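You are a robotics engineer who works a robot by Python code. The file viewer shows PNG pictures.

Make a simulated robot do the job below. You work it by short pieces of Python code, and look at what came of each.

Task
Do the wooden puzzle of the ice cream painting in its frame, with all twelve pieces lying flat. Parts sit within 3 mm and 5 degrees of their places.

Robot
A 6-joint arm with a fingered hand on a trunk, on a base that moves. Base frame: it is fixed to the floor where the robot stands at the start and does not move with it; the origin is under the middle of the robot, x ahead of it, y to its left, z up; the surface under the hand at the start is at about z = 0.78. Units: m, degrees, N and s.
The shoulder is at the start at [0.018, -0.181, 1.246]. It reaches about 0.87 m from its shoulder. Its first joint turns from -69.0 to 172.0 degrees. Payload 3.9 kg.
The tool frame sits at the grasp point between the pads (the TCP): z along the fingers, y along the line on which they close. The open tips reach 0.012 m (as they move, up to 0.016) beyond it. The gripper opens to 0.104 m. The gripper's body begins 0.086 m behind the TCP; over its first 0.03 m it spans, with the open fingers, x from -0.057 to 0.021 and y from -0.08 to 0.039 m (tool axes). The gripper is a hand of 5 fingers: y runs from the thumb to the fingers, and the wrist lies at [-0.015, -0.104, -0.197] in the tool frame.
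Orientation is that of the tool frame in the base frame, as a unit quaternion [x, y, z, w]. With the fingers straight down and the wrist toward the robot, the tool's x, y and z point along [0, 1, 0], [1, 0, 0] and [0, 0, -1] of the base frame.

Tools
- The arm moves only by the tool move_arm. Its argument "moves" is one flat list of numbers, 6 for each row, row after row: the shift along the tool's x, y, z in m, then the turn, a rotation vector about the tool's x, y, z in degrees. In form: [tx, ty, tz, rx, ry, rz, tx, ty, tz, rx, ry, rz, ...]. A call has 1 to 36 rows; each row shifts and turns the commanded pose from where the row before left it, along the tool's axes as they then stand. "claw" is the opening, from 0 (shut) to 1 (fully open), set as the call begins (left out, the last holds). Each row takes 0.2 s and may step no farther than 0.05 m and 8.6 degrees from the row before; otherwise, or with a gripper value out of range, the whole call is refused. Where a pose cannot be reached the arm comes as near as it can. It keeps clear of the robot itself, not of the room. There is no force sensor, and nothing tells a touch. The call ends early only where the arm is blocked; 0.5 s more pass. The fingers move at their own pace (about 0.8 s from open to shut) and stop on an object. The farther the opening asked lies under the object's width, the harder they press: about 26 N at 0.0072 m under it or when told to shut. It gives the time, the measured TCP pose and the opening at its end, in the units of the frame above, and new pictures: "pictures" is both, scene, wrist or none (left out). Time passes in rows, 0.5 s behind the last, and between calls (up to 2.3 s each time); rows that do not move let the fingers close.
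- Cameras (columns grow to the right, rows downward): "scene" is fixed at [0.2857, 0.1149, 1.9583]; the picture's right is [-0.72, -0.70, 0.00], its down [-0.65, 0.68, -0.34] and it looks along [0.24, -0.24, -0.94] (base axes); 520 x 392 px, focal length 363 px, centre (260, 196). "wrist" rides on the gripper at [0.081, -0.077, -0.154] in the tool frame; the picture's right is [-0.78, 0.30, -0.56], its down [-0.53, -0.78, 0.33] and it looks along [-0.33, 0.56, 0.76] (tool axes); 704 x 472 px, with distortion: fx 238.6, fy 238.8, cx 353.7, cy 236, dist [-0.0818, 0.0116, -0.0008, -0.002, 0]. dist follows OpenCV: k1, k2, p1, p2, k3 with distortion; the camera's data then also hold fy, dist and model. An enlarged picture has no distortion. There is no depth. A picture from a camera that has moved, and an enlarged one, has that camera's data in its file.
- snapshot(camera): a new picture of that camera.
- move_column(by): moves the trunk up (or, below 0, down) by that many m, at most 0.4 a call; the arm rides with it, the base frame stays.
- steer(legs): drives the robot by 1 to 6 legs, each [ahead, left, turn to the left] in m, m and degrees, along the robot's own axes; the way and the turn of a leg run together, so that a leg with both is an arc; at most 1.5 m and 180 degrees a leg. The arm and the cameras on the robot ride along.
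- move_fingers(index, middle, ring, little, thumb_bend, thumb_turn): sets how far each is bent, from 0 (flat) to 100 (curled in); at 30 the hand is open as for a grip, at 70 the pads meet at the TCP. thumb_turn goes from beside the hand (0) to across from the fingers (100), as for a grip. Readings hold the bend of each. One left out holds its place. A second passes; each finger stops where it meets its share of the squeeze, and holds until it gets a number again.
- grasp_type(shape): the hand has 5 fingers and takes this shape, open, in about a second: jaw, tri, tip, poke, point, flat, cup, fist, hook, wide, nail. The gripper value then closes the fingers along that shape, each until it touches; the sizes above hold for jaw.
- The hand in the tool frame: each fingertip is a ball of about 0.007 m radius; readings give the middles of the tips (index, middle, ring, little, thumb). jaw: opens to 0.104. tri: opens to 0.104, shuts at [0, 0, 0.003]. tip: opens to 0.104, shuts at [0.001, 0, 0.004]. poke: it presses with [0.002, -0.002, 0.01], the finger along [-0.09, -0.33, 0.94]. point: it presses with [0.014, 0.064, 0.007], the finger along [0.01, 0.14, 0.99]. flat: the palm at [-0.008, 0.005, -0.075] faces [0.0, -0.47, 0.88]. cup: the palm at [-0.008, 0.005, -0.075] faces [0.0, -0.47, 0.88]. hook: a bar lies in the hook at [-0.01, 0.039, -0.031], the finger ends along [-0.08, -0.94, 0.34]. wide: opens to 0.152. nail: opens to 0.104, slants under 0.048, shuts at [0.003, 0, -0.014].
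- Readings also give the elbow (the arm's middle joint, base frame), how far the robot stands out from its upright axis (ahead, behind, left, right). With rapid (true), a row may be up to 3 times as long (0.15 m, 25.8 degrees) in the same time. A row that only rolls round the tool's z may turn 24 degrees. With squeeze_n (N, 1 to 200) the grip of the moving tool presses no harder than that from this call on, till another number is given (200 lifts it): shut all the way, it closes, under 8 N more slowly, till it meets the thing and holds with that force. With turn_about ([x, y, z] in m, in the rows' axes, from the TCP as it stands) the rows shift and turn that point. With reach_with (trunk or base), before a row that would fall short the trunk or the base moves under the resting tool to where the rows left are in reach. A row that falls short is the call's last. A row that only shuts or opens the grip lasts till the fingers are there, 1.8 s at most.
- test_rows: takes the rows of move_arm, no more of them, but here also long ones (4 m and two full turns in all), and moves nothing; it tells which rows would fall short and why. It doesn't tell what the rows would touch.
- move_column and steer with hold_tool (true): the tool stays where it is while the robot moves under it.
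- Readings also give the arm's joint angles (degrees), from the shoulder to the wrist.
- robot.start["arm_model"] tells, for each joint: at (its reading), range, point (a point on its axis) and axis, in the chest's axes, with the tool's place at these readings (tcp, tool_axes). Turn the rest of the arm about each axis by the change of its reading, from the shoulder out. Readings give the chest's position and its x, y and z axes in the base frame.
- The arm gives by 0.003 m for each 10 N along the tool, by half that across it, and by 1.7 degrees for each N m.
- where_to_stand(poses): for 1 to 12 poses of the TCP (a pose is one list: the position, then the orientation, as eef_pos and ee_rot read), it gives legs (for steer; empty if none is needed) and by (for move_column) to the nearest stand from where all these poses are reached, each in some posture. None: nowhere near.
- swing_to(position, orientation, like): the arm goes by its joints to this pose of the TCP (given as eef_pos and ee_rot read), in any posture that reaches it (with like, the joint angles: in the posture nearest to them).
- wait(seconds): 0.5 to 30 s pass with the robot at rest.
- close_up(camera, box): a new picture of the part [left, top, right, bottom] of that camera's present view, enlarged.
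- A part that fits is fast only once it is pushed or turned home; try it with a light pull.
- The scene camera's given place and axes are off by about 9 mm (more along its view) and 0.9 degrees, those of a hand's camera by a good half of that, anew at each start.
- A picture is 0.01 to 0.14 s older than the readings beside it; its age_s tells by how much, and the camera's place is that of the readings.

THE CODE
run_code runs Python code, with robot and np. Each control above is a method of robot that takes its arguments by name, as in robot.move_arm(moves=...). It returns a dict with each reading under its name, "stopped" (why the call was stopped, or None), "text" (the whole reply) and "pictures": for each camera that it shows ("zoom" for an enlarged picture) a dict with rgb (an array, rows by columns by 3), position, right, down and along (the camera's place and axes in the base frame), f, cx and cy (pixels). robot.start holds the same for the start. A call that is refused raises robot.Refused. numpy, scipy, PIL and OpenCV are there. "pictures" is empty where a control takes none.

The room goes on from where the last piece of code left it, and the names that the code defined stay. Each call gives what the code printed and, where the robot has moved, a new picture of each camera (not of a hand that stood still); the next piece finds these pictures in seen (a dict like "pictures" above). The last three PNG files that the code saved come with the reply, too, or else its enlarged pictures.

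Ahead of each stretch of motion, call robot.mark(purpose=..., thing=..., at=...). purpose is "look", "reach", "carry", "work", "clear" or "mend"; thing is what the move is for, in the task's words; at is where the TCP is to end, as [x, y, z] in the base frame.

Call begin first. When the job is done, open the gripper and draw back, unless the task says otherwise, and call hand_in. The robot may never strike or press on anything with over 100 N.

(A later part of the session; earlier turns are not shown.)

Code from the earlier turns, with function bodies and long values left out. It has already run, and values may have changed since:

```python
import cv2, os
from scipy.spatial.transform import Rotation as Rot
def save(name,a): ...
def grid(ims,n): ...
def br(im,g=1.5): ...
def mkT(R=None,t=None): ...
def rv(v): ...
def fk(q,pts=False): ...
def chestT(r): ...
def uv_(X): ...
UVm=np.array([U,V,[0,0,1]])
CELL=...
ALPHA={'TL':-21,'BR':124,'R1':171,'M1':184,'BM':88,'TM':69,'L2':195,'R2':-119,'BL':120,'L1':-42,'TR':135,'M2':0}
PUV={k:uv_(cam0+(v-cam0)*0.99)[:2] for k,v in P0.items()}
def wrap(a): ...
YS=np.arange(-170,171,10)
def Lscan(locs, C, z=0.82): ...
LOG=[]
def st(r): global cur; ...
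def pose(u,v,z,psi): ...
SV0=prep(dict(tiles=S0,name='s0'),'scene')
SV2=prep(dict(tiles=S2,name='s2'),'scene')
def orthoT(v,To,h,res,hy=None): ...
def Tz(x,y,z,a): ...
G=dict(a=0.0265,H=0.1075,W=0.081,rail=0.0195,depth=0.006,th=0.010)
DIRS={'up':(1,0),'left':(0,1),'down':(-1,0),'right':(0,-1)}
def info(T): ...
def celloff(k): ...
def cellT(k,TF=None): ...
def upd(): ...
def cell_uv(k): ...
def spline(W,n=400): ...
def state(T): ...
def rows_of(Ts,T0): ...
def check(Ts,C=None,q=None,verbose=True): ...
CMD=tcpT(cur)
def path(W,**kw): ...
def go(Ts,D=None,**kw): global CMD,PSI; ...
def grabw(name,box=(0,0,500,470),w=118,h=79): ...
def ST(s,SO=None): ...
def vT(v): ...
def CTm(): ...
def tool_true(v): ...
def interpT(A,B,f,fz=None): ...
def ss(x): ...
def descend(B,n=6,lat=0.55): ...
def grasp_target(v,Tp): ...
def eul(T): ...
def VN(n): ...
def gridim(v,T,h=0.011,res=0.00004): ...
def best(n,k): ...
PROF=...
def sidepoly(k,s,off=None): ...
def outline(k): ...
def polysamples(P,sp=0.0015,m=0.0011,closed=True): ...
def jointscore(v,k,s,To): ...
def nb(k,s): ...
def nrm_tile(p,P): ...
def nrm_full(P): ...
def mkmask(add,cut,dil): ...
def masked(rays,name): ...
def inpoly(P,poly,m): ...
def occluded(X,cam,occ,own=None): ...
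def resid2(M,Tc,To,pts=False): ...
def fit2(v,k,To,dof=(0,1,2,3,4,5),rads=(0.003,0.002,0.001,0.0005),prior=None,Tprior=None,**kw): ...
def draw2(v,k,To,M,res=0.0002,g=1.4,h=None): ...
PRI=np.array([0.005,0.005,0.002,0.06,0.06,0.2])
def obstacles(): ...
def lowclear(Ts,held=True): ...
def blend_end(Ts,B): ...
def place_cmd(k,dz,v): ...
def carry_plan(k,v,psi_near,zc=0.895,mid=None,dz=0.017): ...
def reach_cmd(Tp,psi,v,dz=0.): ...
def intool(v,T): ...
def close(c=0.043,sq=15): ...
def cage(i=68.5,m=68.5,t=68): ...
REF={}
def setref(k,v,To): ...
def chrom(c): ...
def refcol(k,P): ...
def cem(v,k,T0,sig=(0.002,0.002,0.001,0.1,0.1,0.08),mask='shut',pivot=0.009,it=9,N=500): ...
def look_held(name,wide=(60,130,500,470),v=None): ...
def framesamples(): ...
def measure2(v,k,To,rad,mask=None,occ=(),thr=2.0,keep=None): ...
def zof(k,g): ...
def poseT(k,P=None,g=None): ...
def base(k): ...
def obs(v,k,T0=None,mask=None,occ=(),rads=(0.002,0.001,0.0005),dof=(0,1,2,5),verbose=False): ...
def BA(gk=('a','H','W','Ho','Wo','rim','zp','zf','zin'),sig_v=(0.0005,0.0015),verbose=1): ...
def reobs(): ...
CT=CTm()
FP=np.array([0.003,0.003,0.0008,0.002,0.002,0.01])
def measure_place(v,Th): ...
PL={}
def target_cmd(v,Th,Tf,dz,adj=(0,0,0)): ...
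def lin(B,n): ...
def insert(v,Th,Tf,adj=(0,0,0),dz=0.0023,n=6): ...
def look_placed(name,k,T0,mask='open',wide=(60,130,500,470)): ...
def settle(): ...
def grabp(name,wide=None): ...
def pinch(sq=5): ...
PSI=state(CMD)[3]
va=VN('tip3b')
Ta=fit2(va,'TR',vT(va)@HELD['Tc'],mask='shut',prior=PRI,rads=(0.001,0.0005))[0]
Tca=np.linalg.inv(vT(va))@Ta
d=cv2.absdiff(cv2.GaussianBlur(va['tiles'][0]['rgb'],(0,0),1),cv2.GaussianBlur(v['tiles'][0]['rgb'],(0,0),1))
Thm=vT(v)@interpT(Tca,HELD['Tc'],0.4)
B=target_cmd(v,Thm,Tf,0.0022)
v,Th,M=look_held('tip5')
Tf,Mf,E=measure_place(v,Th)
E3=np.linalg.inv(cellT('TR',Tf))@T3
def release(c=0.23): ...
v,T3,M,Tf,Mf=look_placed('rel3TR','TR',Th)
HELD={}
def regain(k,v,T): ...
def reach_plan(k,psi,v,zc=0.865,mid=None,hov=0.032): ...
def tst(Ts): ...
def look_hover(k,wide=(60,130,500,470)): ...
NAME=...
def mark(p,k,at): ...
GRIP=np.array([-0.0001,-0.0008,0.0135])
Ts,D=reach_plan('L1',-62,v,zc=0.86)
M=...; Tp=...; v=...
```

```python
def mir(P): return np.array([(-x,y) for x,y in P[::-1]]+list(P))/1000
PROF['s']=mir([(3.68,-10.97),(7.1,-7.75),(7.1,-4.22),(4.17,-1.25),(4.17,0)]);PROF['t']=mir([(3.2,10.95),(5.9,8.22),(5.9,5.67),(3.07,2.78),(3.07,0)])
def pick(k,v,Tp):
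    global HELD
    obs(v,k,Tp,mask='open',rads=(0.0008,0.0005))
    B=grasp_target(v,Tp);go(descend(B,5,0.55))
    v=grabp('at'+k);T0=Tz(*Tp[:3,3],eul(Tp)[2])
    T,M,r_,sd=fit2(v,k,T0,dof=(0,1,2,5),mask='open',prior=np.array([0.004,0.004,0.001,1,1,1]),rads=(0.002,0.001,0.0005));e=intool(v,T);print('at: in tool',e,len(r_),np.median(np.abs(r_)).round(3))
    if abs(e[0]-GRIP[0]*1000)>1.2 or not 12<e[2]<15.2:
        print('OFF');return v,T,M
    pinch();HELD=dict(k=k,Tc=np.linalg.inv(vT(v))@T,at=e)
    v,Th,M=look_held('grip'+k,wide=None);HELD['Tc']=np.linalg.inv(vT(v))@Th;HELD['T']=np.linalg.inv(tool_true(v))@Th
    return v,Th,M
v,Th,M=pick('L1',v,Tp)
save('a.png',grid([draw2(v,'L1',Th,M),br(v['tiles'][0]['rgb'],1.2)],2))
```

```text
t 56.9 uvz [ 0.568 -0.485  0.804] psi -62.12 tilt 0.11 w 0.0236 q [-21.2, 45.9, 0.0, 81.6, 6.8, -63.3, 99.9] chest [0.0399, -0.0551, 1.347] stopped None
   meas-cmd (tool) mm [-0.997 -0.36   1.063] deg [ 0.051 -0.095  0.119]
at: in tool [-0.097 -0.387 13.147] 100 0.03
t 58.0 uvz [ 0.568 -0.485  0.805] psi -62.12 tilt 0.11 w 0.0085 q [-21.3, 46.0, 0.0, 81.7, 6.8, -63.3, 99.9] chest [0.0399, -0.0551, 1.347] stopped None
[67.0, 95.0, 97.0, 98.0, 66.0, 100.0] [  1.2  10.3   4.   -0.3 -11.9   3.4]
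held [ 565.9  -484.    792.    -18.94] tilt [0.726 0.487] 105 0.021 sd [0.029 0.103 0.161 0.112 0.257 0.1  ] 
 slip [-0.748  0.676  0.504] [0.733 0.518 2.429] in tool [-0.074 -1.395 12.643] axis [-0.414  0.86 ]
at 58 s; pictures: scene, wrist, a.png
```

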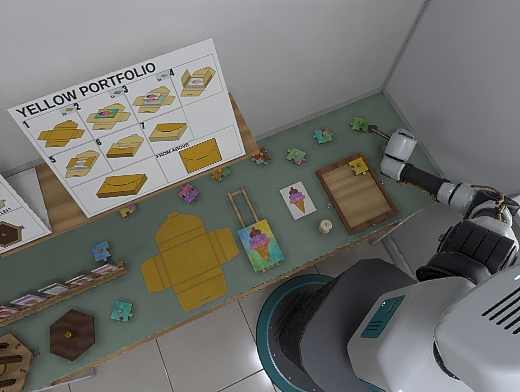

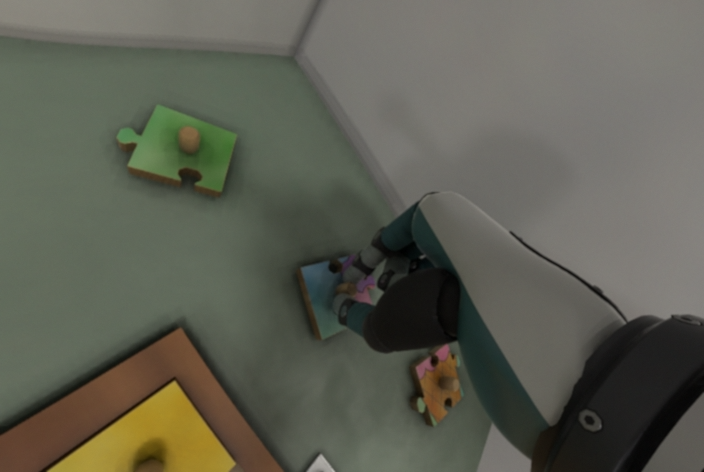

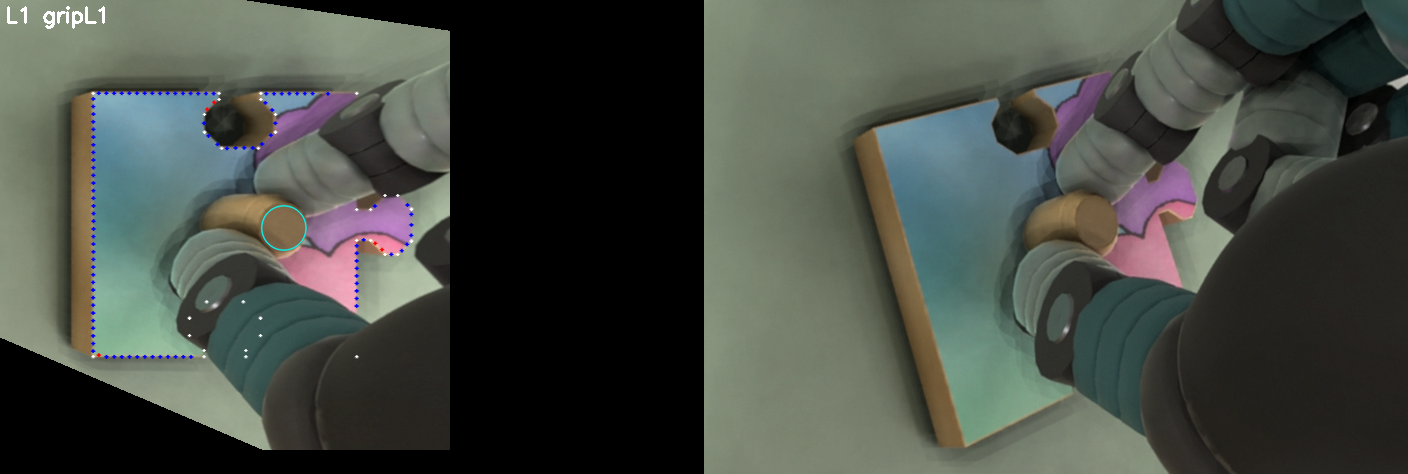

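```python
def obstacles():
    O=[('candle',np.array([0.417,-0.13]),0.024,0.832)]
    for k in CELL:
        if k==HELD.get('k'):continue
        T=poseT('F')@PL[k] if k in PL else poseT(k);O.append((k,uv_(T[:3,3])[:2],0.006,T[2,3]+0.016))
    return O
def carry_plan(k,v,zc=0.86,mid=None,dz=0.018,sgn=None):
    B=place_cmd(k,dz,v);b=state(B);a=state(CMD);a[3]=PSI+wrap(a[3]-PSI);d=wrap(b[3]-a[3])
    if sgn and np.sign(d)!=sgn:d+=360*sgn
    b[3]=a[3]+d
    P=lambda f,z,g:(a[0]+(b[0]-a[0])*f,a[1]+(b[1]-a[1])*f,z,a[3]+(b[3]-a[3])*g)
    W=[P(0,a[2]+0.025,0),P(0,zc,0.06)]+([P(0.5,zc,0.5)] if mid is None else [(m[0],m[1],m[2],a[3]+(b[3]-a[3])*m[3]) for m in mid])+[P(1,zc,0.97),P(1,b[2]+0.022,1),P(1,b[2]+0.01,1),tuple(b)]
    Ts,D=path(W,vmax=0.035,wmax=7.5,acc=0.3,vend=0.3);Ts=blend_end(Ts,B);check(Ts);print(lowclear(Ts),'end',b);return Ts,D
def segdist(P,poly):
    A=poly;B=np.roll(poly,-1,0);d=B-A;t=(((P[:,None]-A)*d).sum(2)/(d*d).sum(1)).clip(0,1);D=np.linalg.norm(P[:,None]-A-t[...,None]*d,axis=2).min(1)
    x,y=P[:,0][:,None],P[:,1][:,None];c=((A[:,1]>y)!=(B[:,1]>y))&(x<d[:,0]*(y-A[:,1])/(d[:,1]+1e-12)+A[:,0]);return np.where(c.sum(1)%2==1,-D,D)
def framepoly(): H,W=G['H'],G['W'];return np.array([(H,-W)]+[(H-y,x) for x,y in PROF['s']]+[(H,W),(-H,W),(-H,-W)])
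def polyF(k,T): return outline(k)@T[:2,:2].T+T[:2,3]
def gaps(k,T,nominal=True):
    P=polyF(k,T);F=framepoly();g={'F':min((-segdist(P,F)).min(),segdist(F,P).min())}
    for s in DIRS:
        j=nb(k,s)
        if j is None or (j not in PL and not nominal):continue
        Q=polyF(j,PL[j] if j in PL else mkT(t=celloff(j)));g[j if j in PL else j+'?']=min(segdist(P,Q).min(),segdist(Q,P).min())
    return {a:round(float(b)*1000,2) for a,b in g.items()}
def best_adj(k):
    from scipy.optimize import minimize
    F=framepoly();Qs=[(polyF(j,PL[j] if j in PL else mkT(t=celloff(j))),0 if j in PL else 0.25) for j in [nb(k,s) for s in DIRS] if j]
    def f(x):
        P=polyF(k,mkT(t=celloff(k))@Tz(x[0]/1000,x[1]/1000,0,x[2]));d=[-segdist(P,F)*1000+0.1,segdist(F,P)*1000+0.1]
        for Q,b in Qs:d+=[segdist(P,Q)*1000+b,segdist(Q,P)*1000+b]
        return np.log(np.exp(-np.concatenate(d)/0.15).sum())*0.15+0.15*(x[0]**2+x[1]**2)+0.1*x[2]**2
    x=minimize(f,[0,0,0],method='Nelder-Mead',options=dict(initial_simplex=np.vstack([np.zeros(3),np.eye(3)*0.3]),xatol=0.01,fatol=0.001)).x
    return (x[0]/1000,x[1]/1000,x[2])
PLH={}
def look_nbs(v,Tf,occ,mask,ks=None,update=True):
    out={}
    for j in (ks or list(PL)):
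        if j not in PL: continue
        T0=Tf@PL[j];T0=Tf@Tz(PL[j][0,3],PL[j][1,3],G['zin']-G['zf'],eul(PL[j])[2])
        T,M,r_,sd=fit2(v,j,T0,dof=(0,1,5),mask=mask,occ=occ,rads=(0.0009,0.0006),prior=np.array([0.001,0.001,1,1,1,0.03]))
        if len(r_)<45:continue
        E=np.linalg.inv(cellT(j,Tf))@T;e=np.array([E[0,3]*1000,E[1,3]*1000,eul(E)[2]]);out[j]=(T,M)
        print('  ',j,e.round(2),len(r_),np.median(np.abs(r_)).round(3),end=';')
        if update and np.median(np.abs(r_))<0.13 and sd.max()<0.3:
            PLH.setdefault(j,[]).append((e,len(r_)));H=PLH[j][-4:];m=np.average([h[0] for h in H],0,[h[1] for h in H]);PL[j]=mkT(t=celloff(j))@Tz(m[0]/1000,m[1]/1000,G['zin']-G['zf'],m[2])
    print();return out
def look_pre(name,update=True):
    k=HELD['k'];v,Th,M=look_held(name,wide=(0,100,500,470));Tf,Mf,E=measure_place(v,Th)
    N=look_nbs(v,Tf,[(k,Th)]+[(j,Tf@PL[j]) for j in PL],'shut',update=update);adj=best_adj(k)
    print('aim',np.array(adj)*[1000,1000,1],'gaps there',gaps(k,mkT(t=celloff(k))@Tz(adj[0],adj[1],0,adj[2])),'now',gaps(k,np.linalg.inv(Tf)@Th@mkT(t=[0,0,-G['th']]),False))
    im=draw2(v,'F',Tf,Mf,0.00045);save('a.png',grid([draw2(v,k,Th,M,0.00015),im],2))
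    return v,Th,Tf,adj
Ts,D=carry_plan('L1',v,zc=0.858)
if tst(Ts):
    mark('carry','L1',Ts[-1][:3,3]-[0,0,0.0155]);go(Ts,D)
    v,Th,Tf,adj=look_pre('preL1')
```

```text
n 15 ik True margin 31.5 sig 0.056 maxstep 7.0 {'right': 0.054, 'table': 0.043} qend [-17.  11.   0. 104. -26. -77.  77.]
{} end [  0.515  -0.239   0.826 -44.284]
every row is in reach
t 61.6 uvz [ 0.512 -0.239  0.825] psi -44.29 tilt 1.04 w 0.0065 q [-17.4, 10.8, 0.0, 105.1, -26.7, -77.1, 77.3] chest [0.0398, -0.0525, 1.3463] stopped None
   meas-cmd (tool) mm [-2.156 -1.763  0.827] deg [-0.172  0.305  0.006]
held [ 510.4  -238.6   812.3    -0.94] tilt [0.302 0.093] 106 0.019 sd [0.027 0.099 0.157 0.11  0.242 0.094] 
 slip [-0.015 -0.184 -0.884] [0.042 0.384 0.269] in tool [-0.212 -1.293 13.53 ] axis [-0.181  1.168]
frame [ 482.6  -291.5   794.3    -1.18] [ 0.037 -0.074] 301 0.042 sd [0.027 0.024 0.023 0.016 0.019 0.014]
PIECE in cell: mm [-0.189 -0.224 17.938] deg [0.265 0.168 0.237]
   TR [ 0.06 -1.25 -0.05] 56 0.036;
aim [0.001 0.007 0.   ] gaps there {'F': 1.09, 'TL?': 1.07, 'L2?': 1.07, 'M1?': 1.08} now {'F': 1.17}
at 62 s; pictures: scene, wrist, a.png
```

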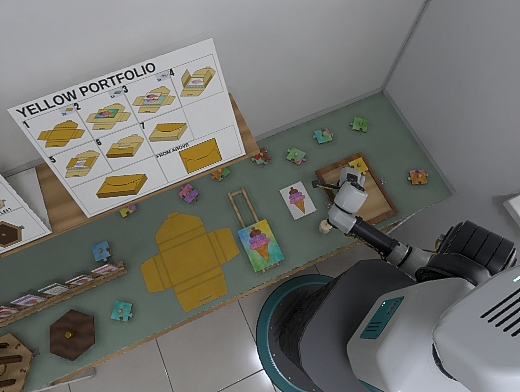

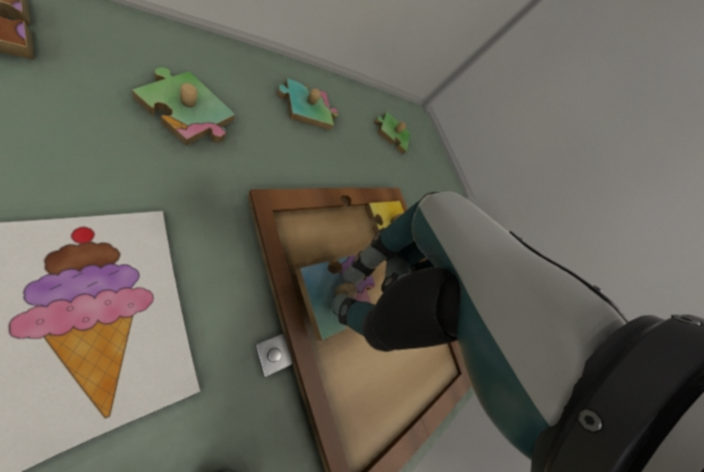

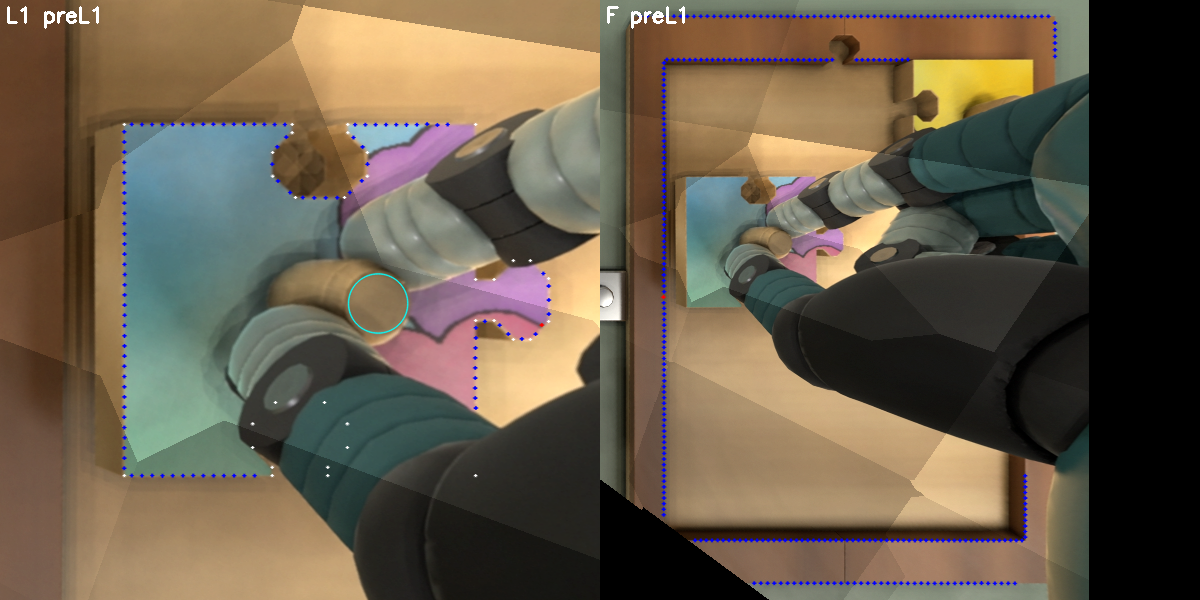

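```python
HELD['Tc']=np.linalg.inv(vT(v))@Th
insert(v,Th,Tf,adj,dz=0.0022,n=7)
v,Th,Tf,adj=look_pre('inL1',update=False)
```

```text
t 63.3 uvz [ 0.514 -0.239  0.81 ] psi -44.29 tilt 1.06 w 0.0065 q [-16.8, 10.1, 0.0, 101.6, -27.8, -74.8, 78.2] chest [0.0399, -0.0526, 1.3463] stopped None
   meas-cmd (tool) mm [-0.721 -0.018  0.41 ] deg [ 0.205  0.052 -0.232]
held [ 510.7  -238.5   797.5    -0.99] tilt [-0.02  -0.289] 106 0.015 sd [0.027 0.099 0.156 0.109 0.235 0.094] 
 slip [ 0.14  -0.054  0.348] [ 0.063 -0.502 -0.054] in tool [-0.156 -1.147 13.184] axis [-0.572  0.846]
frame [ 481.7  -291.6   794.6    -1.16] [ 0.049 -0.191] 267 0.05 sd [0.042 0.035 0.023 0.024 0.028 0.016]
PIECE in cell: mm [ 1.004 -0.025  2.789] deg [-0.068 -0.098  0.173]
   TR [ 0.09 -1.3  -0.07] 50 0.029;
aim [0.001 0.007 0.   ] gaps there {'F': 1.09, 'TL?': 1.07, 'L2?': 1.07, 'M1?': 1.08} now {'F': 1.05}
at 63 s; pictures: scene, wrist, a.png
```

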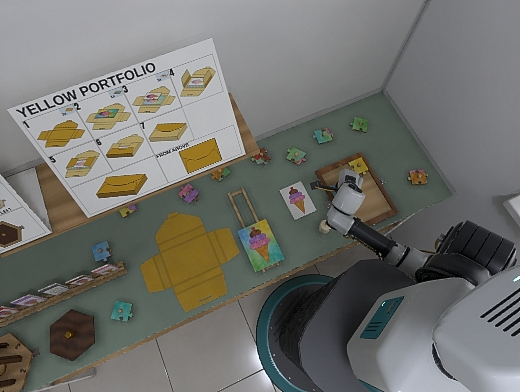

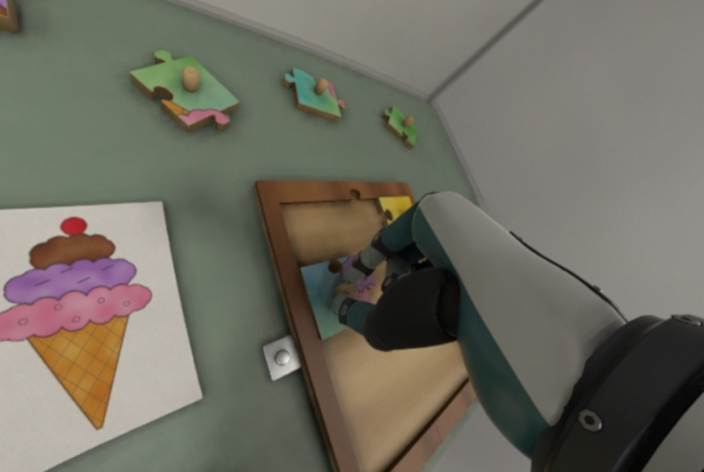

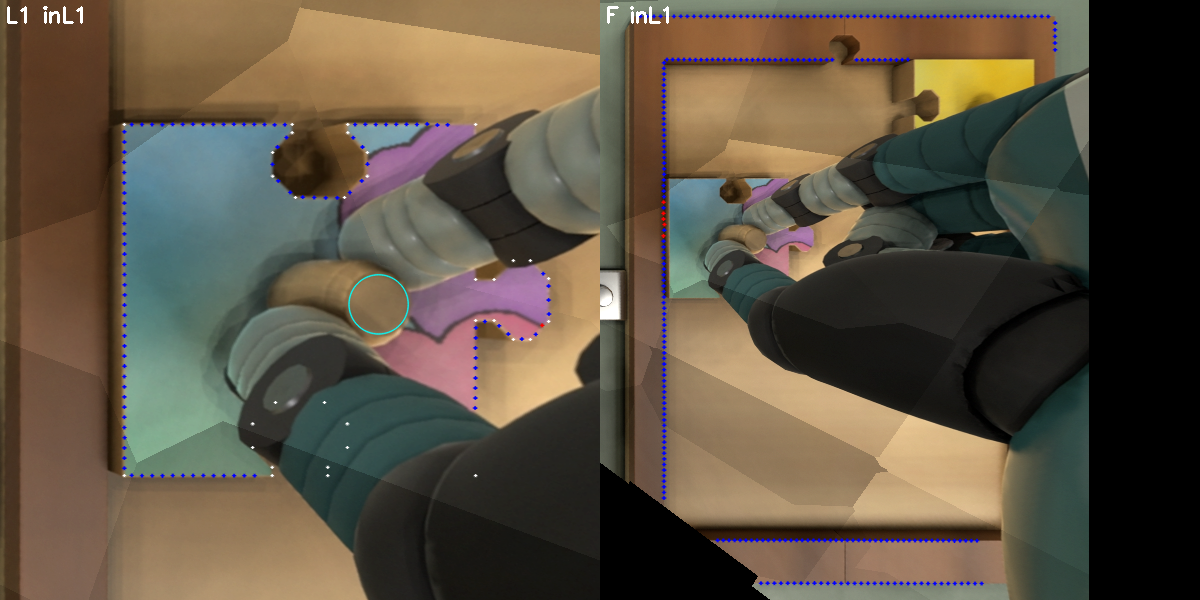

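```python
def toolF(v,occ,mask='shut'):
    Tf=fit2(v,'F',poseT('F'),mask=mask,occ=occ,prior=FP,rads=(0.002,0.001,0.0005))[0];return np.linalg.inv(Tf)@tool_true(v)
def hocc(v,k): return [(k,tool_true(v)@mkT(Rot.from_matrix((np.linalg.inv(tool_true(v))@cellT(k))[:3,:3]).as_matrix(),[0,0,0.013]))]
for a_,b_,k in [('pre2TR','pre3TR','TR'),('tip5','rel3TR','TR'),('preL1','inL1','L1')]:
    A=toolF(VN(a_),hocc(VN(a_),k));B_=toolF(VN(b_),hocc(VN(b_),k));print(a_,b_,(B_[:3,3]-A[:3,3])*1000,np.degrees(Rot.from_matrix(B_[:3,:3]@A[:3,:3].T).as_rotvec()),
      'given cam',((VN(b_)['T0']@np.linalg.inv(CT))[:3,3]-(VN(a_)['T0']@np.linalg.inv(CT))[:3,3])@UVm.T*1000)
for r_ in LOG[-12:]:
    C=chestT(r_);T=C@fk(np.array(r_['joint angles']));print(r_['time'],uv_(T[:3,3])*1000,uv_(r_['eef_pos'])*1000,r_['joint angles'],r_['chest position'],r_['robot x, y, heading'])
```

```text
pre2TR pre3TR [ 0.003  0.154 -0.121] [-0.013 -0.004  0.003] given cam [-0.052  0.194 -0.007]
tip5 rel3TR [ 0.266 -0.047 -0.327] [-0.012 -0.01  -0.015] given cam [ 0.205 -0.125 -0.424]
preL1 inL1 [  1.107   0.344 -15.497] [-0.397  0.235 -0.009] given cam [  0.155   0.245 -15.134]
44.6 [ 564.8 -345.4  847.7] [ 566.6 -347.   844.4] [-18.4, 34.8, 0.0, 100.9, -4.4, -77.0, 88.6] [0.0388, -0.0539, 1.3474] [0.0698, -0.0469, 3.9]
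46.1 [ 555.3 -337.9  829.3] [ 556.2 -339.7  825.7] [-20.5, 32.8, 0.0, 99.9, -6.7, -70.9, 84.7] [0.0388, -0.0539, 1.3474] [0.0698, -0.0469, 3.9]
47.2 [ 555.9 -338.9  813. ] [ 558.2 -340.6  810.1] [-19.3, 30.9, 0.0, 96.3, -8.2, -68.3, 84.1] [0.0387, -0.0538, 1.3474] [0.0698, -0.0469, 3.9]
48.8 [ 556.7 -338.9  813. ] [ 558.5 -341.   809.7] [-19.2, 30.9, 0.0, 96.2, -8.2, -68.2, 84.1] [0.0387, -0.0539, 1.3474] [0.0698, -0.0469, 3.9]
50.1 [ 561.6 -345.5  816.3] [ 563.6 -347.4  812.1] [-16.1, 29.9, 0.0, 94.4, -9.2, -74.0, 90.2] [0.0389, -0.0539, 1.3474] [0.0698, -0.0469, 3.9]
51.5 [ 561.6 -346.6  812. ] [ 564.4 -348.7  810.6] [-15.3, 29.2, 0.0, 93.0, -10.0, -73.9, 89.4] [0.0387, -0.0535, 1.3474] [0.0698, -0.0469, 3.9]
53.0 [ 562.8 -346.8  812.2] [ 564.7 -348.7  810.3] [-15.2, 29.2, 0.0, 92.9, -10.1, -73.8, 89.4] [0.0389, -0.0538, 1.3474] [0.0698, -0.0469, 3.9]
55.4 [ 567.3 -484.3  840.7] [ 567.8 -485.5  837.4] [-27.1, 53.2, 0.0, 89.1, 12.3, -66.3, 104.8] [0.0398, -0.0552, 1.347] [0.0698, -0.0469, 3.9]
56.9 [ 567.2 -483.1  807.4] [ 567.8 -485.2  804.4] [-21.2, 45.9, 0.0, 81.6, 6.8, -63.3, 99.9] [0.0399, -0.0551, 1.347] [0.0698, -0.0469, 3.9]
58.0 [ 567.2 -483.3  807.9] [ 567.9 -485.4  804.6] [-21.3, 46.0, 0.0, 81.7, 6.8, -63.3, 99.9] [0.0399, -0.0551, 1.347] [0.0698, -0.0469, 3.9]
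61.6 [ 512.1 -236.3  827.8] [ 511.9 -239.4  825. ] [-17.4, 10.8, 0.0, 105.1, -26.7, -77.1, 77.3] [0.0398, -0.0525, 1.3463] [0.0698, -0.0469, 3.9]
63.3 [ 512.7 -236.6  811.8] [ 514.2 -239.3  809.7] [-16.8, 10.1, 0.0, 101.6, -27.8, -74.8, 78.2] [0.0399, -0.0526, 1.3463] [0.0698, -0.0469, 3.9]
at 63 s; pictures: none, as the robot has not moved
```

```python
G['zin']=G['zf']+0.0027
TRAJ=[]
_go=go
def go(Ts,D=None,**kw):
    c0=CMD.copy();r0=cur;r=_go(Ts,D,**kw);TRAJ.append(dict(c0=c0,Ts=Ts,r0=r0,r=r));return r
def nudge(v,Th,Tf,adj,dz=None,gain=1.0,rot=True,n=2):
    k=HELD['k'];E=np.linalg.inv(cellT(k,Tf))@Th;R=cellT(k,Tf)[:3,:3]
    d=np.array([(adj[0]-E[0,3])*gain,(adj[1]-E[1,3])*gain,0 if dz is None else dz-E[2,3]]);dy=adj[2]-eul(E)[2]
    B=CMD.copy();B[:3,3]+=R@d
    if rot and abs(dy)>0.3:B[:3,:3]=rv([0,0,np.radians(dy)])@B[:3,:3]
    print('nudge',d*1000,dy);return go(lin(B,n))
HELD['Tc']=np.linalg.inv(vT(v))@Th
nudge(v,Th,Tf,adj)
v,Th,Tf,adj=look_pre('in2L1',update=False)
```

```text
nudge [-1.004  0.032  0.   ] -0.1721257922792695
t 63.8 uvz [ 0.513 -0.239  0.81 ] psi -44.40 tilt 1.20 w 0.0065 q [-17.0, 10.1, 0.0, 101.8, -27.8, -74.8, 78.2] chest [0.0399, -0.0525, 1.3463] stopped None
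   meas-cmd (tool) mm [-0.285 -0.45  -0.406] deg [ 0.118 -0.086 -0.121]
held [ 510.3  -238.2   797.7    -0.85] tilt [-0.092 -0.191] 105 0.014 sd [0.027 0.101 0.159 0.11  0.234 0.092] 
 slip [0.184 0.065 0.001] [-0.025  0.026  0.149] in tool [ 0.018 -1.058 13.183] axis [-0.535  0.847]
frame [ 482.4  -291.2   794.9    -1.15] [-0.018 -0.15 ] 270 0.051 sd [0.041 0.034 0.022 0.023 0.027 0.015]
PIECE in cell: mm [-0.041 -0.192  2.796] deg [-0.073 -0.041  0.309]
   TR [ 0.01 -1.08 -0.08] 52 0.027;
aim [0.001 0.007 0.   ] gaps there {'F': 1.09, 'TL?': 1.07, 'L2?': 1.07, 'M1?': 1.08} now {'F': 1.16}
at 64 s; pictures: scene, wrist, a.png
```

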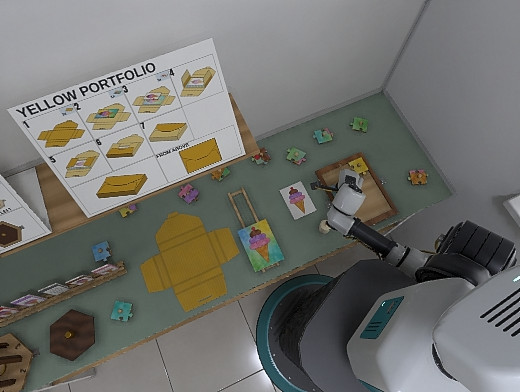

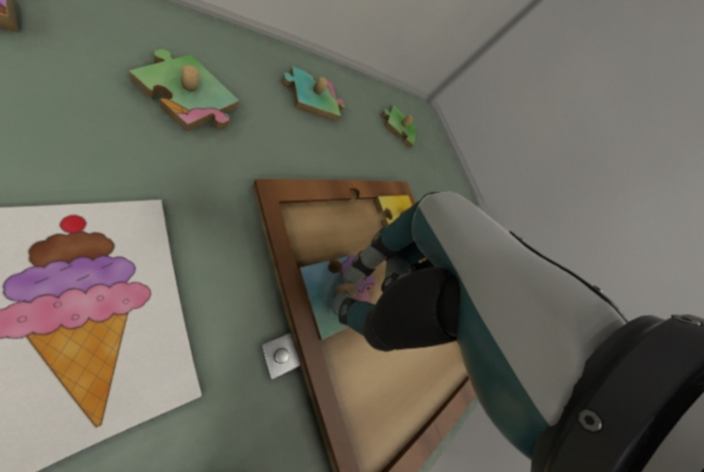

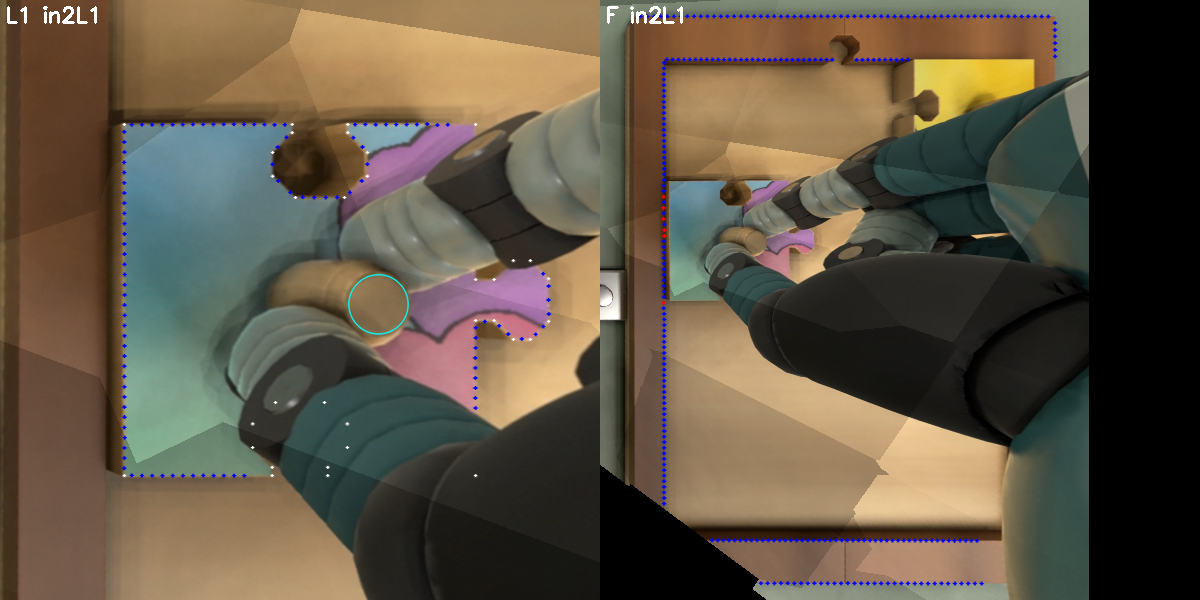

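```python
def letgo(Th):
    global HELD
    k=HELD['k'];mark('clear',k,CMD[:3,3]+[0,0,0.04]);release()
    v,T3,M,Tf,Mf=look_placed('rel'+k,k,Th,wide=(0,100,500,470));HELD={}
    E=np.linalg.inv(cellT(k,Tf))@T3;PLH[k]=[(np.array([E[0,3]*1000,E[1,3]*1000,eul(E)[2]]),len(M['m']))]
    return v
PLH['TR']=[(np.array([-0.25,-0.75,-0.07]),150)];PL['TR']=mkT(t=celloff('TR'))@Tz(-0.0002,-0.0008,0.0027,-0.07)
v=letgo(Th)
upd();C=chestT(cur)
s,Q=Lscan([PUV['L2'],cell_uv('L2'),PUV['BL'],cell_uv('BL'),PUV['M2'],cell_uv('M2'),PUV['R2'],cell_uv('R2')],C,0.815)
for i,k in enumerate(['L2','BL','M2','R2']):
    d=wrap(-21-ALPHA[k])
    for d_ in [d]+([d-360*np.sign(d)] if abs(d)>140 else []):
        bb=np.interp(YS+d_,YS,s[2*i+1],left=-1,right=-1);print(k,round(d_),{int(y):(round(float(a),1),round(float(b),1)) for y,a,b in zip(YS,s[2*i],bb) if min(a,b)>0.2})
Ts,D=reach_plan('L2',-30,v,zc=0.86)
if tst(Ts):
    mark('reach','L2',poseT('L2')[:3,3]+[0,0,0.0135]);go(Ts,D)
    v,Tp,M=look_hover('L2');save('a.png',draw2(v,'L2',Tp,M))
```

```text
t 65.3 uvz [ 0.513 -0.239  0.81 ] psi -44.40 tilt 1.20 w 0.0224 q [-17.0, 10.1, 0.0, 101.8, -27.8, -74.8, 78.2] chest [0.0399, -0.0526, 1.3463] stopped None
[59.0, 94.0, 95.0, 97.0, 61.0, 100.0] [  0.1  18.7   4.7   1.4 -20.1   2.6]
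free fit [-0.255 -0.32   2.752] [-0.077 -0.068  0.351] 0.019 | flat fit [-0.247 -0.348] 0.35 0.025 104
L2 143 {-80: (0.6, 1.1), -70: (1.3, 1.1), -60: (1.8, 1.2), -50: (2.0, 1.4), -40: (2.0, 1.5), -30: (2.0, 1.5), -20: (2.0, 1.4), -10: (2.0, 1.3), 0: (2.0, 1.1), 10: (1.9, 0.4)}
L2 -217 {}
BL -141 {}
BL 219 {-70: (0.9, 1.0), -60: (1.3, 0.5)}
M2 20 {-120: (1.1, 0.5), -110: (1.1, 1.0), -100: (1.1, 1.5), -90: (1.0, 2.0), -80: (1.0, 2.0), -70: (0.6, 2.0)}
R2 97 {-30: (1.8, 0.5), -20: (1.7, 0.7), -10: (1.6, 0.9), 0: (1.5, 1.0), 10: (1.4, 1.1), 20: (1.3, 1.2), 30: (1.2, 1.2), 40: (1.0, 1.3), 50: (0.6, 1.3)}
n 10 ik True margin 33.1 sig 0.092 maxstep 6.2 {'table': 0.047, 'candle': 0.059} qend [ 16.  11.   0.  71. -21. -66.  59.]
 end [  0.701  -0.168   0.837 -30.   ]
every row is in reach
t 68.5 uvz [ 0.7   -0.169  0.836] psi -30.10 tilt 0.11 w 0.0223 q [15.5, 10.5, 0.0, 72.5, -21.2, -66.8, 59.0] chest [0.0415, -0.0535, 1.3473] stopped None
   meas-cmd (tool) mm [-1.343 -0.873  0.852] deg [ 0.038 -0.108  0.101]
piece [ 698.   -166.6   792.   -144.12] map [ 697.8  -168.1   791.6  -144.21] 133 0.03 in tool [ 0.007 -1.275 44.958]
at 68 s; pictures: scene, wrist, a.png
```

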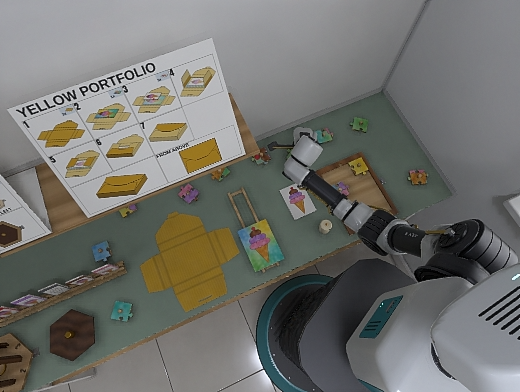

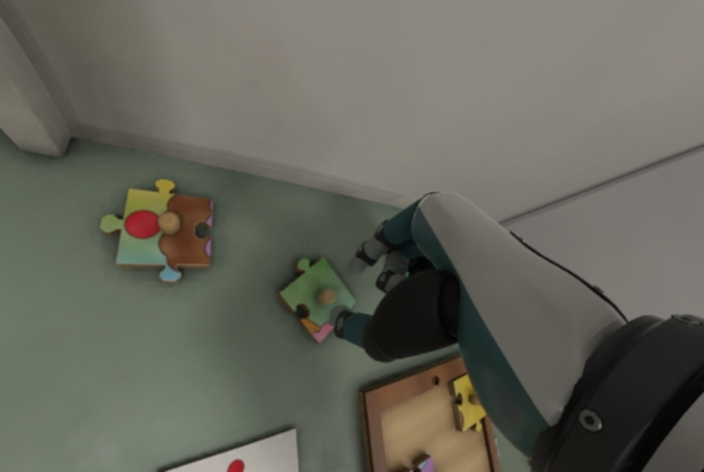

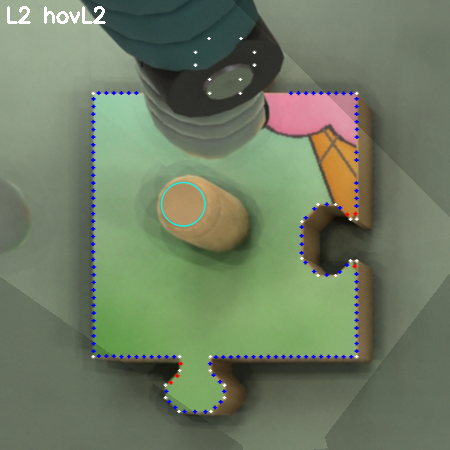

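```python
v,Th,M=pick('L2',v,Tp)
if HELD:
    Ts,D=carry_plan('L2',v,zc=0.858,dz=0.0165)
    if tst(Ts):
        mark('carry','L2',Ts[-1][:3,3]-[0,0,0.014]);go(Ts,D)
        v,Th,Tf,adj=look_pre('preL2');HELD['Tc']=np.linalg.inv(vT(v))@Th
```

```text
t 69.7 uvz [ 0.7   -0.168  0.805] psi -30.10 tilt 0.11 w 0.0223 q [16.3, 9.8, 0.0, 65.2, -23.1, -60.8, 61.8] chest [0.0416, -0.0534, 1.3473] stopped None
   meas-cmd (tool) mm [-0.45  -1.286 -0.007] deg [ 0.024 -0.219  0.101]
at: in tool [-0.791 -1.911 13.393] 110 0.031
t 71.1 uvz [ 0.7   -0.168  0.805] psi -30.10 tilt 0.11 w 0.007 q [16.2, 9.8, 0.0, 65.3, -23.1, -60.8, 61.9] chest [0.0416, -0.0535, 1.3473] stopped None
[67.0, 96.0, 98.0, 99.0, 66.0, 100.0] [  2.2   8.7   4.2  -0.3 -13.    3. ]
held [ 697.4  -168.7   792.1  -145.95] tilt [-1.299  0.717] 112 0.029 sd [0.044 0.1   0.163 0.113 0.18  0.1  ] 
 slip [0.622 0.152 0.922] [-1.299  0.731 -1.773] in tool [-1.424 -2.024 12.473] axis [-1.434  0.938]
n 28 ik True margin 32.8 sig 0.052 maxstep 8.8 {'table': 0.042, 'candle': 0.042} qend [-20.  51.   0. 102.  87. -73. -91.]
{'L1': np.float64(0.009)} end [  0.457  -0.236   0.824 114.725]
every row is in reach
t 77.8 uvz [ 0.455 -0.236  0.824] psi 114.69 tilt 1.95 w 0.0068 q [-20.3, 51.0, 0.0, 102.4, 87.3, -73.1, -90.7] chest [0.0387, -0.0536, 1.3469] stopped None
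   meas-cmd (tool) mm [ 1.421  0.594 -0.561] deg [-0.391  0.014  0.049]
held [ 458.1  -236.9   811.     -3.49] tilt [-2.958  0.909] 114 0.023 sd [0.041 0.103 0.145 0.096 0.157 0.097] 
 slip [-0.069 -0.508 -0.16 ] [-3.236  0.971 -2.557] in tool [-1.136 -2.454 12.619] axis [-3.822  3.319]
frame [ 484.7  -292.3   795.     -1.14] [ 0.008 -0.115] 265 0.025 sd [0.028 0.03  0.035 0.038 0.014 0.011]
PIECE in cell: mm [-0.746  1.121 16.089] deg [-2.971  1.024 -2.351]
   L1 [-0.05  0.41  0.39] 87 0.018;
aim [-0.155 -0.088  0.026] gaps there {'F': 1.17, 'L1': 0.92, 'BL?': 0.91, 'M2?': 0.96} now {'F': -0.6, 'L1': 0.03}
at 78 s; pictures: scene, wrist, a.png
```

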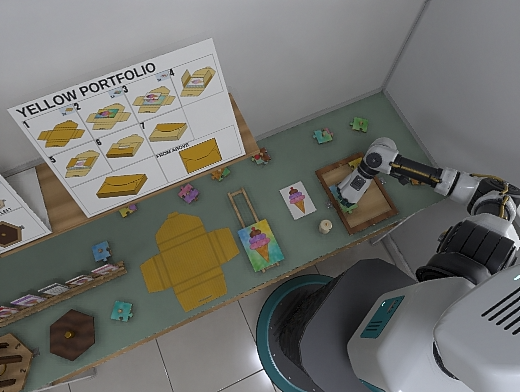

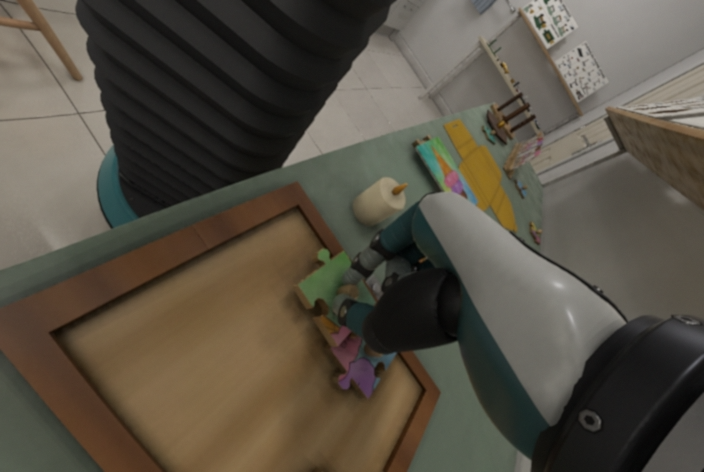

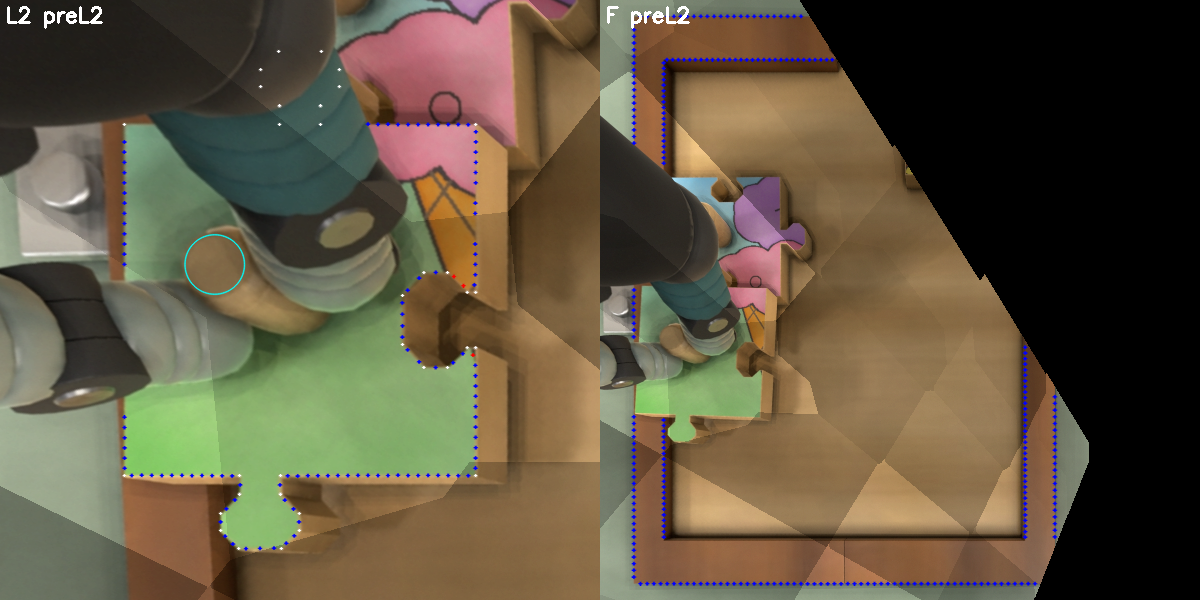

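```python
def occ_all(Tf,extra=()): return list(extra)+[(j,Tf@PL[j]) for j in PL]
def addplace(v,mask,ks,extra=(),tag='*'):
    Tf,_=obs(v,'F',mask=mask,occ=occ_all(poseT('F'),extra))
    for j in ks: obs(v,j+tag,Tf@PL[j],mask=mask,occ=occ_all(Tf,extra),rads=(0.001,0.0005),dof=(0,1,5))
addplace(VN('preL2'),'shut',['L1'],[('L2',Th)]);addplace(VN('relL1'),'open',['L1','TR']);addplace(VN('rel3TR'),'open',['TR']);addplace(VN('hovL1'),'open',['TR']);addplace(VN('hovL2'),'open',['TR'])
for k in ('TM',): obs(VN('hovL2'),k,mask='open')
obs(VN('hovL1'),'BL',mask='open');obs(VN('relL1'),'L2',mask='open')
BA(verbose=0);reobs();BA(verbose=2)
for k in('L1*','TR*'): E=np.linalg.inv(cellT(k[:-1]))@poseT(k);print(k,E[:3,3]*1000,eul(E)[2])
```

```text
cost 343.1 wrist [ 2.03  -4.856 10.892 -0.415  6.921 -6.229] [0.463 0.334 0.699 0.973 0.719 1.219]
{'a': (26.34, 0.02), 'H': (108.23, 0.11), 'W': (81.34, 0.08), 'Ho': (127.81, 0.12), 'Wo': (94.88, 0.1), 'rim': (-0.09, 0.07), 'zp': (791.51, 0.87), 'zf': (794.12, 0.87), 'zin': (797.44, 0.87)} {1: array([-0.07 ,  0.299,  0.336])}
start [ 0.036 -0.362  0.234  0.013  0.476  0.144]
up [ 0.181 -0.134 -0.171 -0.702  0.816 -0.256]
frame1 [ 0.002  0.526  0.107  0.96  -0.886 -0.431]
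steer1 [ 0.531  0.187 -0.95   1.342 -1.75  -1.144]
hovTR [-0.241  0.235 -0.06  -0.395  0.003  0.102]
atTR [-0.158 -0.177  0.126  0.318 -0.09   0.346]
preTR [-1.254 -0.521  0.158 -0.407  0.212  0.079]
pre2TR [ 0.386  0.118 -0.679  0.064 -0.565 -0.53 ]
at2TR [ 0.346  0.071 -0.427 -0.144  0.954  0.018]
hovL1 [ 0.403  0.117  0.14   0.514  0.01  -1.251]
hovL2 [ 0.111  0.663  0.798 -0.595  0.857  0.384]
preL2 [-0.193 -0.098  0.592  1.011 -0.601  2.095]
relL1 [-0.359 -0.686  0.682 -1.195 -0.54  -0.57 ]
rel3TR [-0.057 -0.399 -0.486 -0.043  0.842  0.811]
{'start:BM': 0.12, 'start:TM': 0.16, 'start:R1': 0.15, 'up:TR': 0.13, 'up:M1': 0.18, 'up:BM': 0.12, 'up:TM': 0.14, 'up:L2': 0.12, 'up:R1': 0.13, 's0:BR': 0.11, 's0:M1': 0.12, 's0:TM': 0.16, 's0:R2': 0.11, 's0:TR': 0.12, 's2:M2': 0.18}
L1* [-0.378  0.176  3.32 ] 0.35230857398748777
TR* [-0.161 -0.398  3.32 ] -0.01653566528365493
at 78 s; pictures: none, as the robot has not moved
```

```python
G['p']=0.05378;G['th']=0.0088;G['depth']=0.0055;DZ=G['zin']-G['zf']
for k in('L1','TR'):
    E=np.linalg.inv(cellT(k))@poseT(k+'*');PL[k]=np.linalg.inv(poseT('F'))@poseT(k+'*');PLH[k]=[(np.array([E[0,3]*1000,E[1,3]*1000,eul(E)[2]]),200)]
v=VN('preL2');v,Th,M=look_held('',v=v);Tf,Mf,E=measure_place(v,Th);adj=best_adj('L2');HELD['Tc']=np.linalg.inv(vT(v))@Th
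def align(v,Th,Tf,adj,dz=0.0138,n=4):
    B=target_cmd(v,Th,Tf,dz,adj);Ts=[interpT(CMD,B,ss(s*1.3),ss(s)) for s in np.linspace(0,1,n+1)[1:]];return go(Ts)
align(v,Th,Tf,adj)
v,Th,Tf,adj=look_pre('pre2L2');HELD['Tc']=np.linalg.inv(vT(v))@Th
```

```text
held [ 457.5 -236.2  810.5   -3.4] tilt [-2.963  1.03 ] 114 0.023 sd [0.041 0.103 0.145 0.096 0.157 0.097] 
 slip [ 0.002  0.005 -0.007] [-0.  0. -0.] in tool [-0.691 -2.066 12.574] axis [-3.813  3.34 ]
frame [ 484.2  -291.6   794.1    -1.06] [ 0.02  -0.006] 264 0.02 sd [0.028 0.029 0.034 0.038 0.014 0.01 ]
PIECE in cell: mm [-0.806  1.042 16.343] deg [-2.983  1.035 -2.344]
t 78.8 uvz [ 0.456 -0.237  0.82 ] psi 117.29 tilt 4.70 w 0.0068 q [-20.2, 51.5, 0.0, 100.7, 90.3, -72.9, -96.1] chest [0.0387, -0.0538, 1.3469] stopped None
   meas-cmd (tool) mm [1.098 0.82  1.014] deg [ 0.06   0.141 -0.024]
held [ 457.7  -238.1   808.3    -0.99] tilt [-0.443  0.098] 114 0.018 sd [0.04  0.102 0.143 0.095 0.154 0.097] 
 slip [-0.009 -0.024  0.016] [-0.052  0.057  0.028] in tool [-0.673 -2.082 12.556] axis [-3.887  3.359]
frame [ 483.5  -292.4   793.8    -1.09] [ 0.07  -0.041] 294 0.044 sd [0.024 0.034 0.04  0.04  0.014 0.011]
PIECE in cell: mm [ 0.087  0.043 14.487] deg [-0.513  0.139  0.099]
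   L1 [-0.34  0.17  0.41] 88 0.027;
aim [-0.275 -0.016  0.136] gaps there {'F': 1.17, 'L1': 0.89, 'BL?': 0.76, 'M2?': 0.88} now {'F': 1.21, 'L1': 0.53}
at 79 s; pictures: scene, wrist, a.png
```

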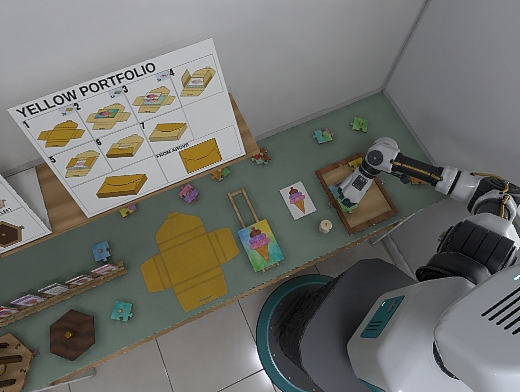

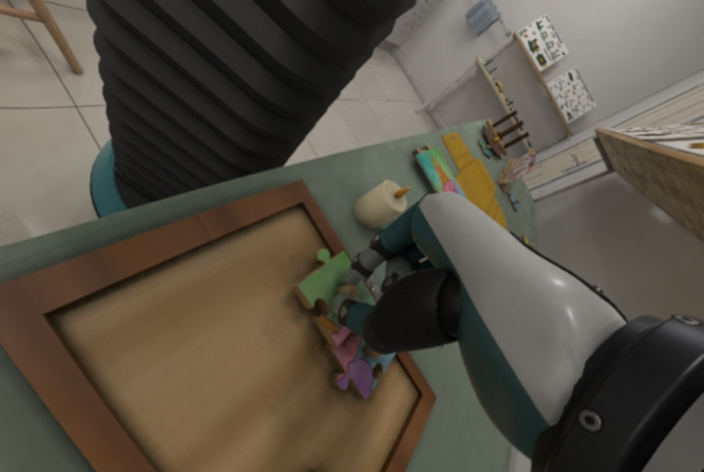

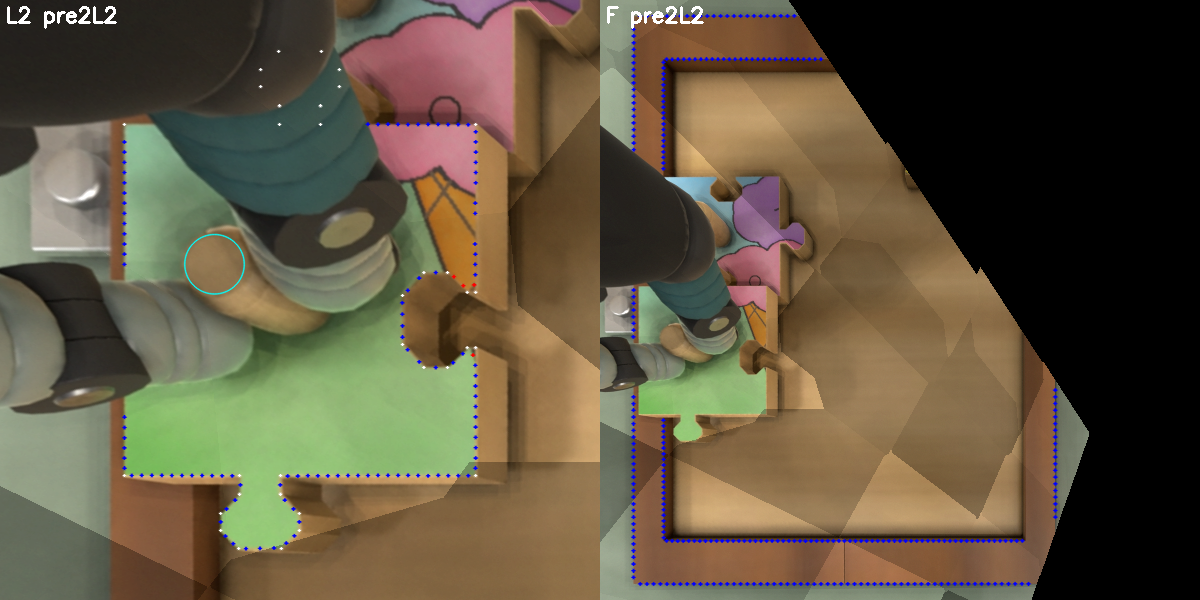

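```python
def insert(v,Th,Tf,adj=(0,0,0),dz=None,n=6):
    k=HELD['k'];dz=DZ-0.0004 if dz is None else dz
    Tb=Th@mkT(t=[0,0,-G['th']*0.6]);E=np.linalg.inv(cellT(k,Tf))@Tb;Et=np.linalg.inv(cellT(k,Tf))@Th;R=cellT(k,Tf)[:3,:3]
    d=R@np.array([adj[0]-E[0,3],adj[1]-E[1,3],0]);dn=R@np.array([0,0,dz-Et[2,3]]);dy=adj[2]-eul(E)[2];dy=dy if abs(dy)>0.25 else 0;Ts=[]
    for s in np.linspace(0,1,n+1)[1:]:
        f=ss(s*3.5);T=CMD.copy();T[:3,3]+=d*f+dn*ss((s-0.08)/0.92);T[:3,:3]=rv([0,0,np.radians(dy*f)])@T[:3,:3];Ts.append(T)
    return go(Ts)
insert(v,Th,Tf,adj)
v,Th,Tf,adj=look_pre('inL2');HELD['Tc']=np.linalg.inv(vT(v))@Th
```

```text
t 80.2 uvz [ 0.456 -0.238  0.81 ] psi 117.28 tilt 4.54 w 0.0068 q [-18.9, 48.9, 0.0, 98.6, 88.2, -74.4, -97.4] chest [0.0387, -0.0536, 1.3469] stopped None
   meas-cmd (tool) mm [ 0.226 -0.334 -0.263] deg [ 0.168  0.261 -0.025]
held [ 458.2  -237.8   798.7    -0.85] tilt [-0.016  0.019] 113 0.016 sd [0.04  0.102 0.145 0.098 0.156 0.097] 
 slip [-0.006  0.155  0.057] [ 0.504 -0.122  0.071] in tool [-0.745 -1.939 12.511] axis [-3.543  2.973]
frame [ 484.3  -292.9   795.4    -1.03] [ 0.036 -0.032] 278 0.048 sd [0.025 0.036 0.041 0.04  0.014 0.012]
PIECE in cell: mm [-0.205  0.835  3.287] deg [-0.052  0.051  0.177]
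   L1 [-0.33  0.19  0.41] 100 0.028;
aim [-0.267 -0.017  0.141] gaps there {'F': 1.17, 'L1': 0.89, 'BL?': 0.77, 'M2?': 0.9} now {'F': 0.31, 'L1': 0.18}
at 80 s; pictures: scene, wrist, a.png
```

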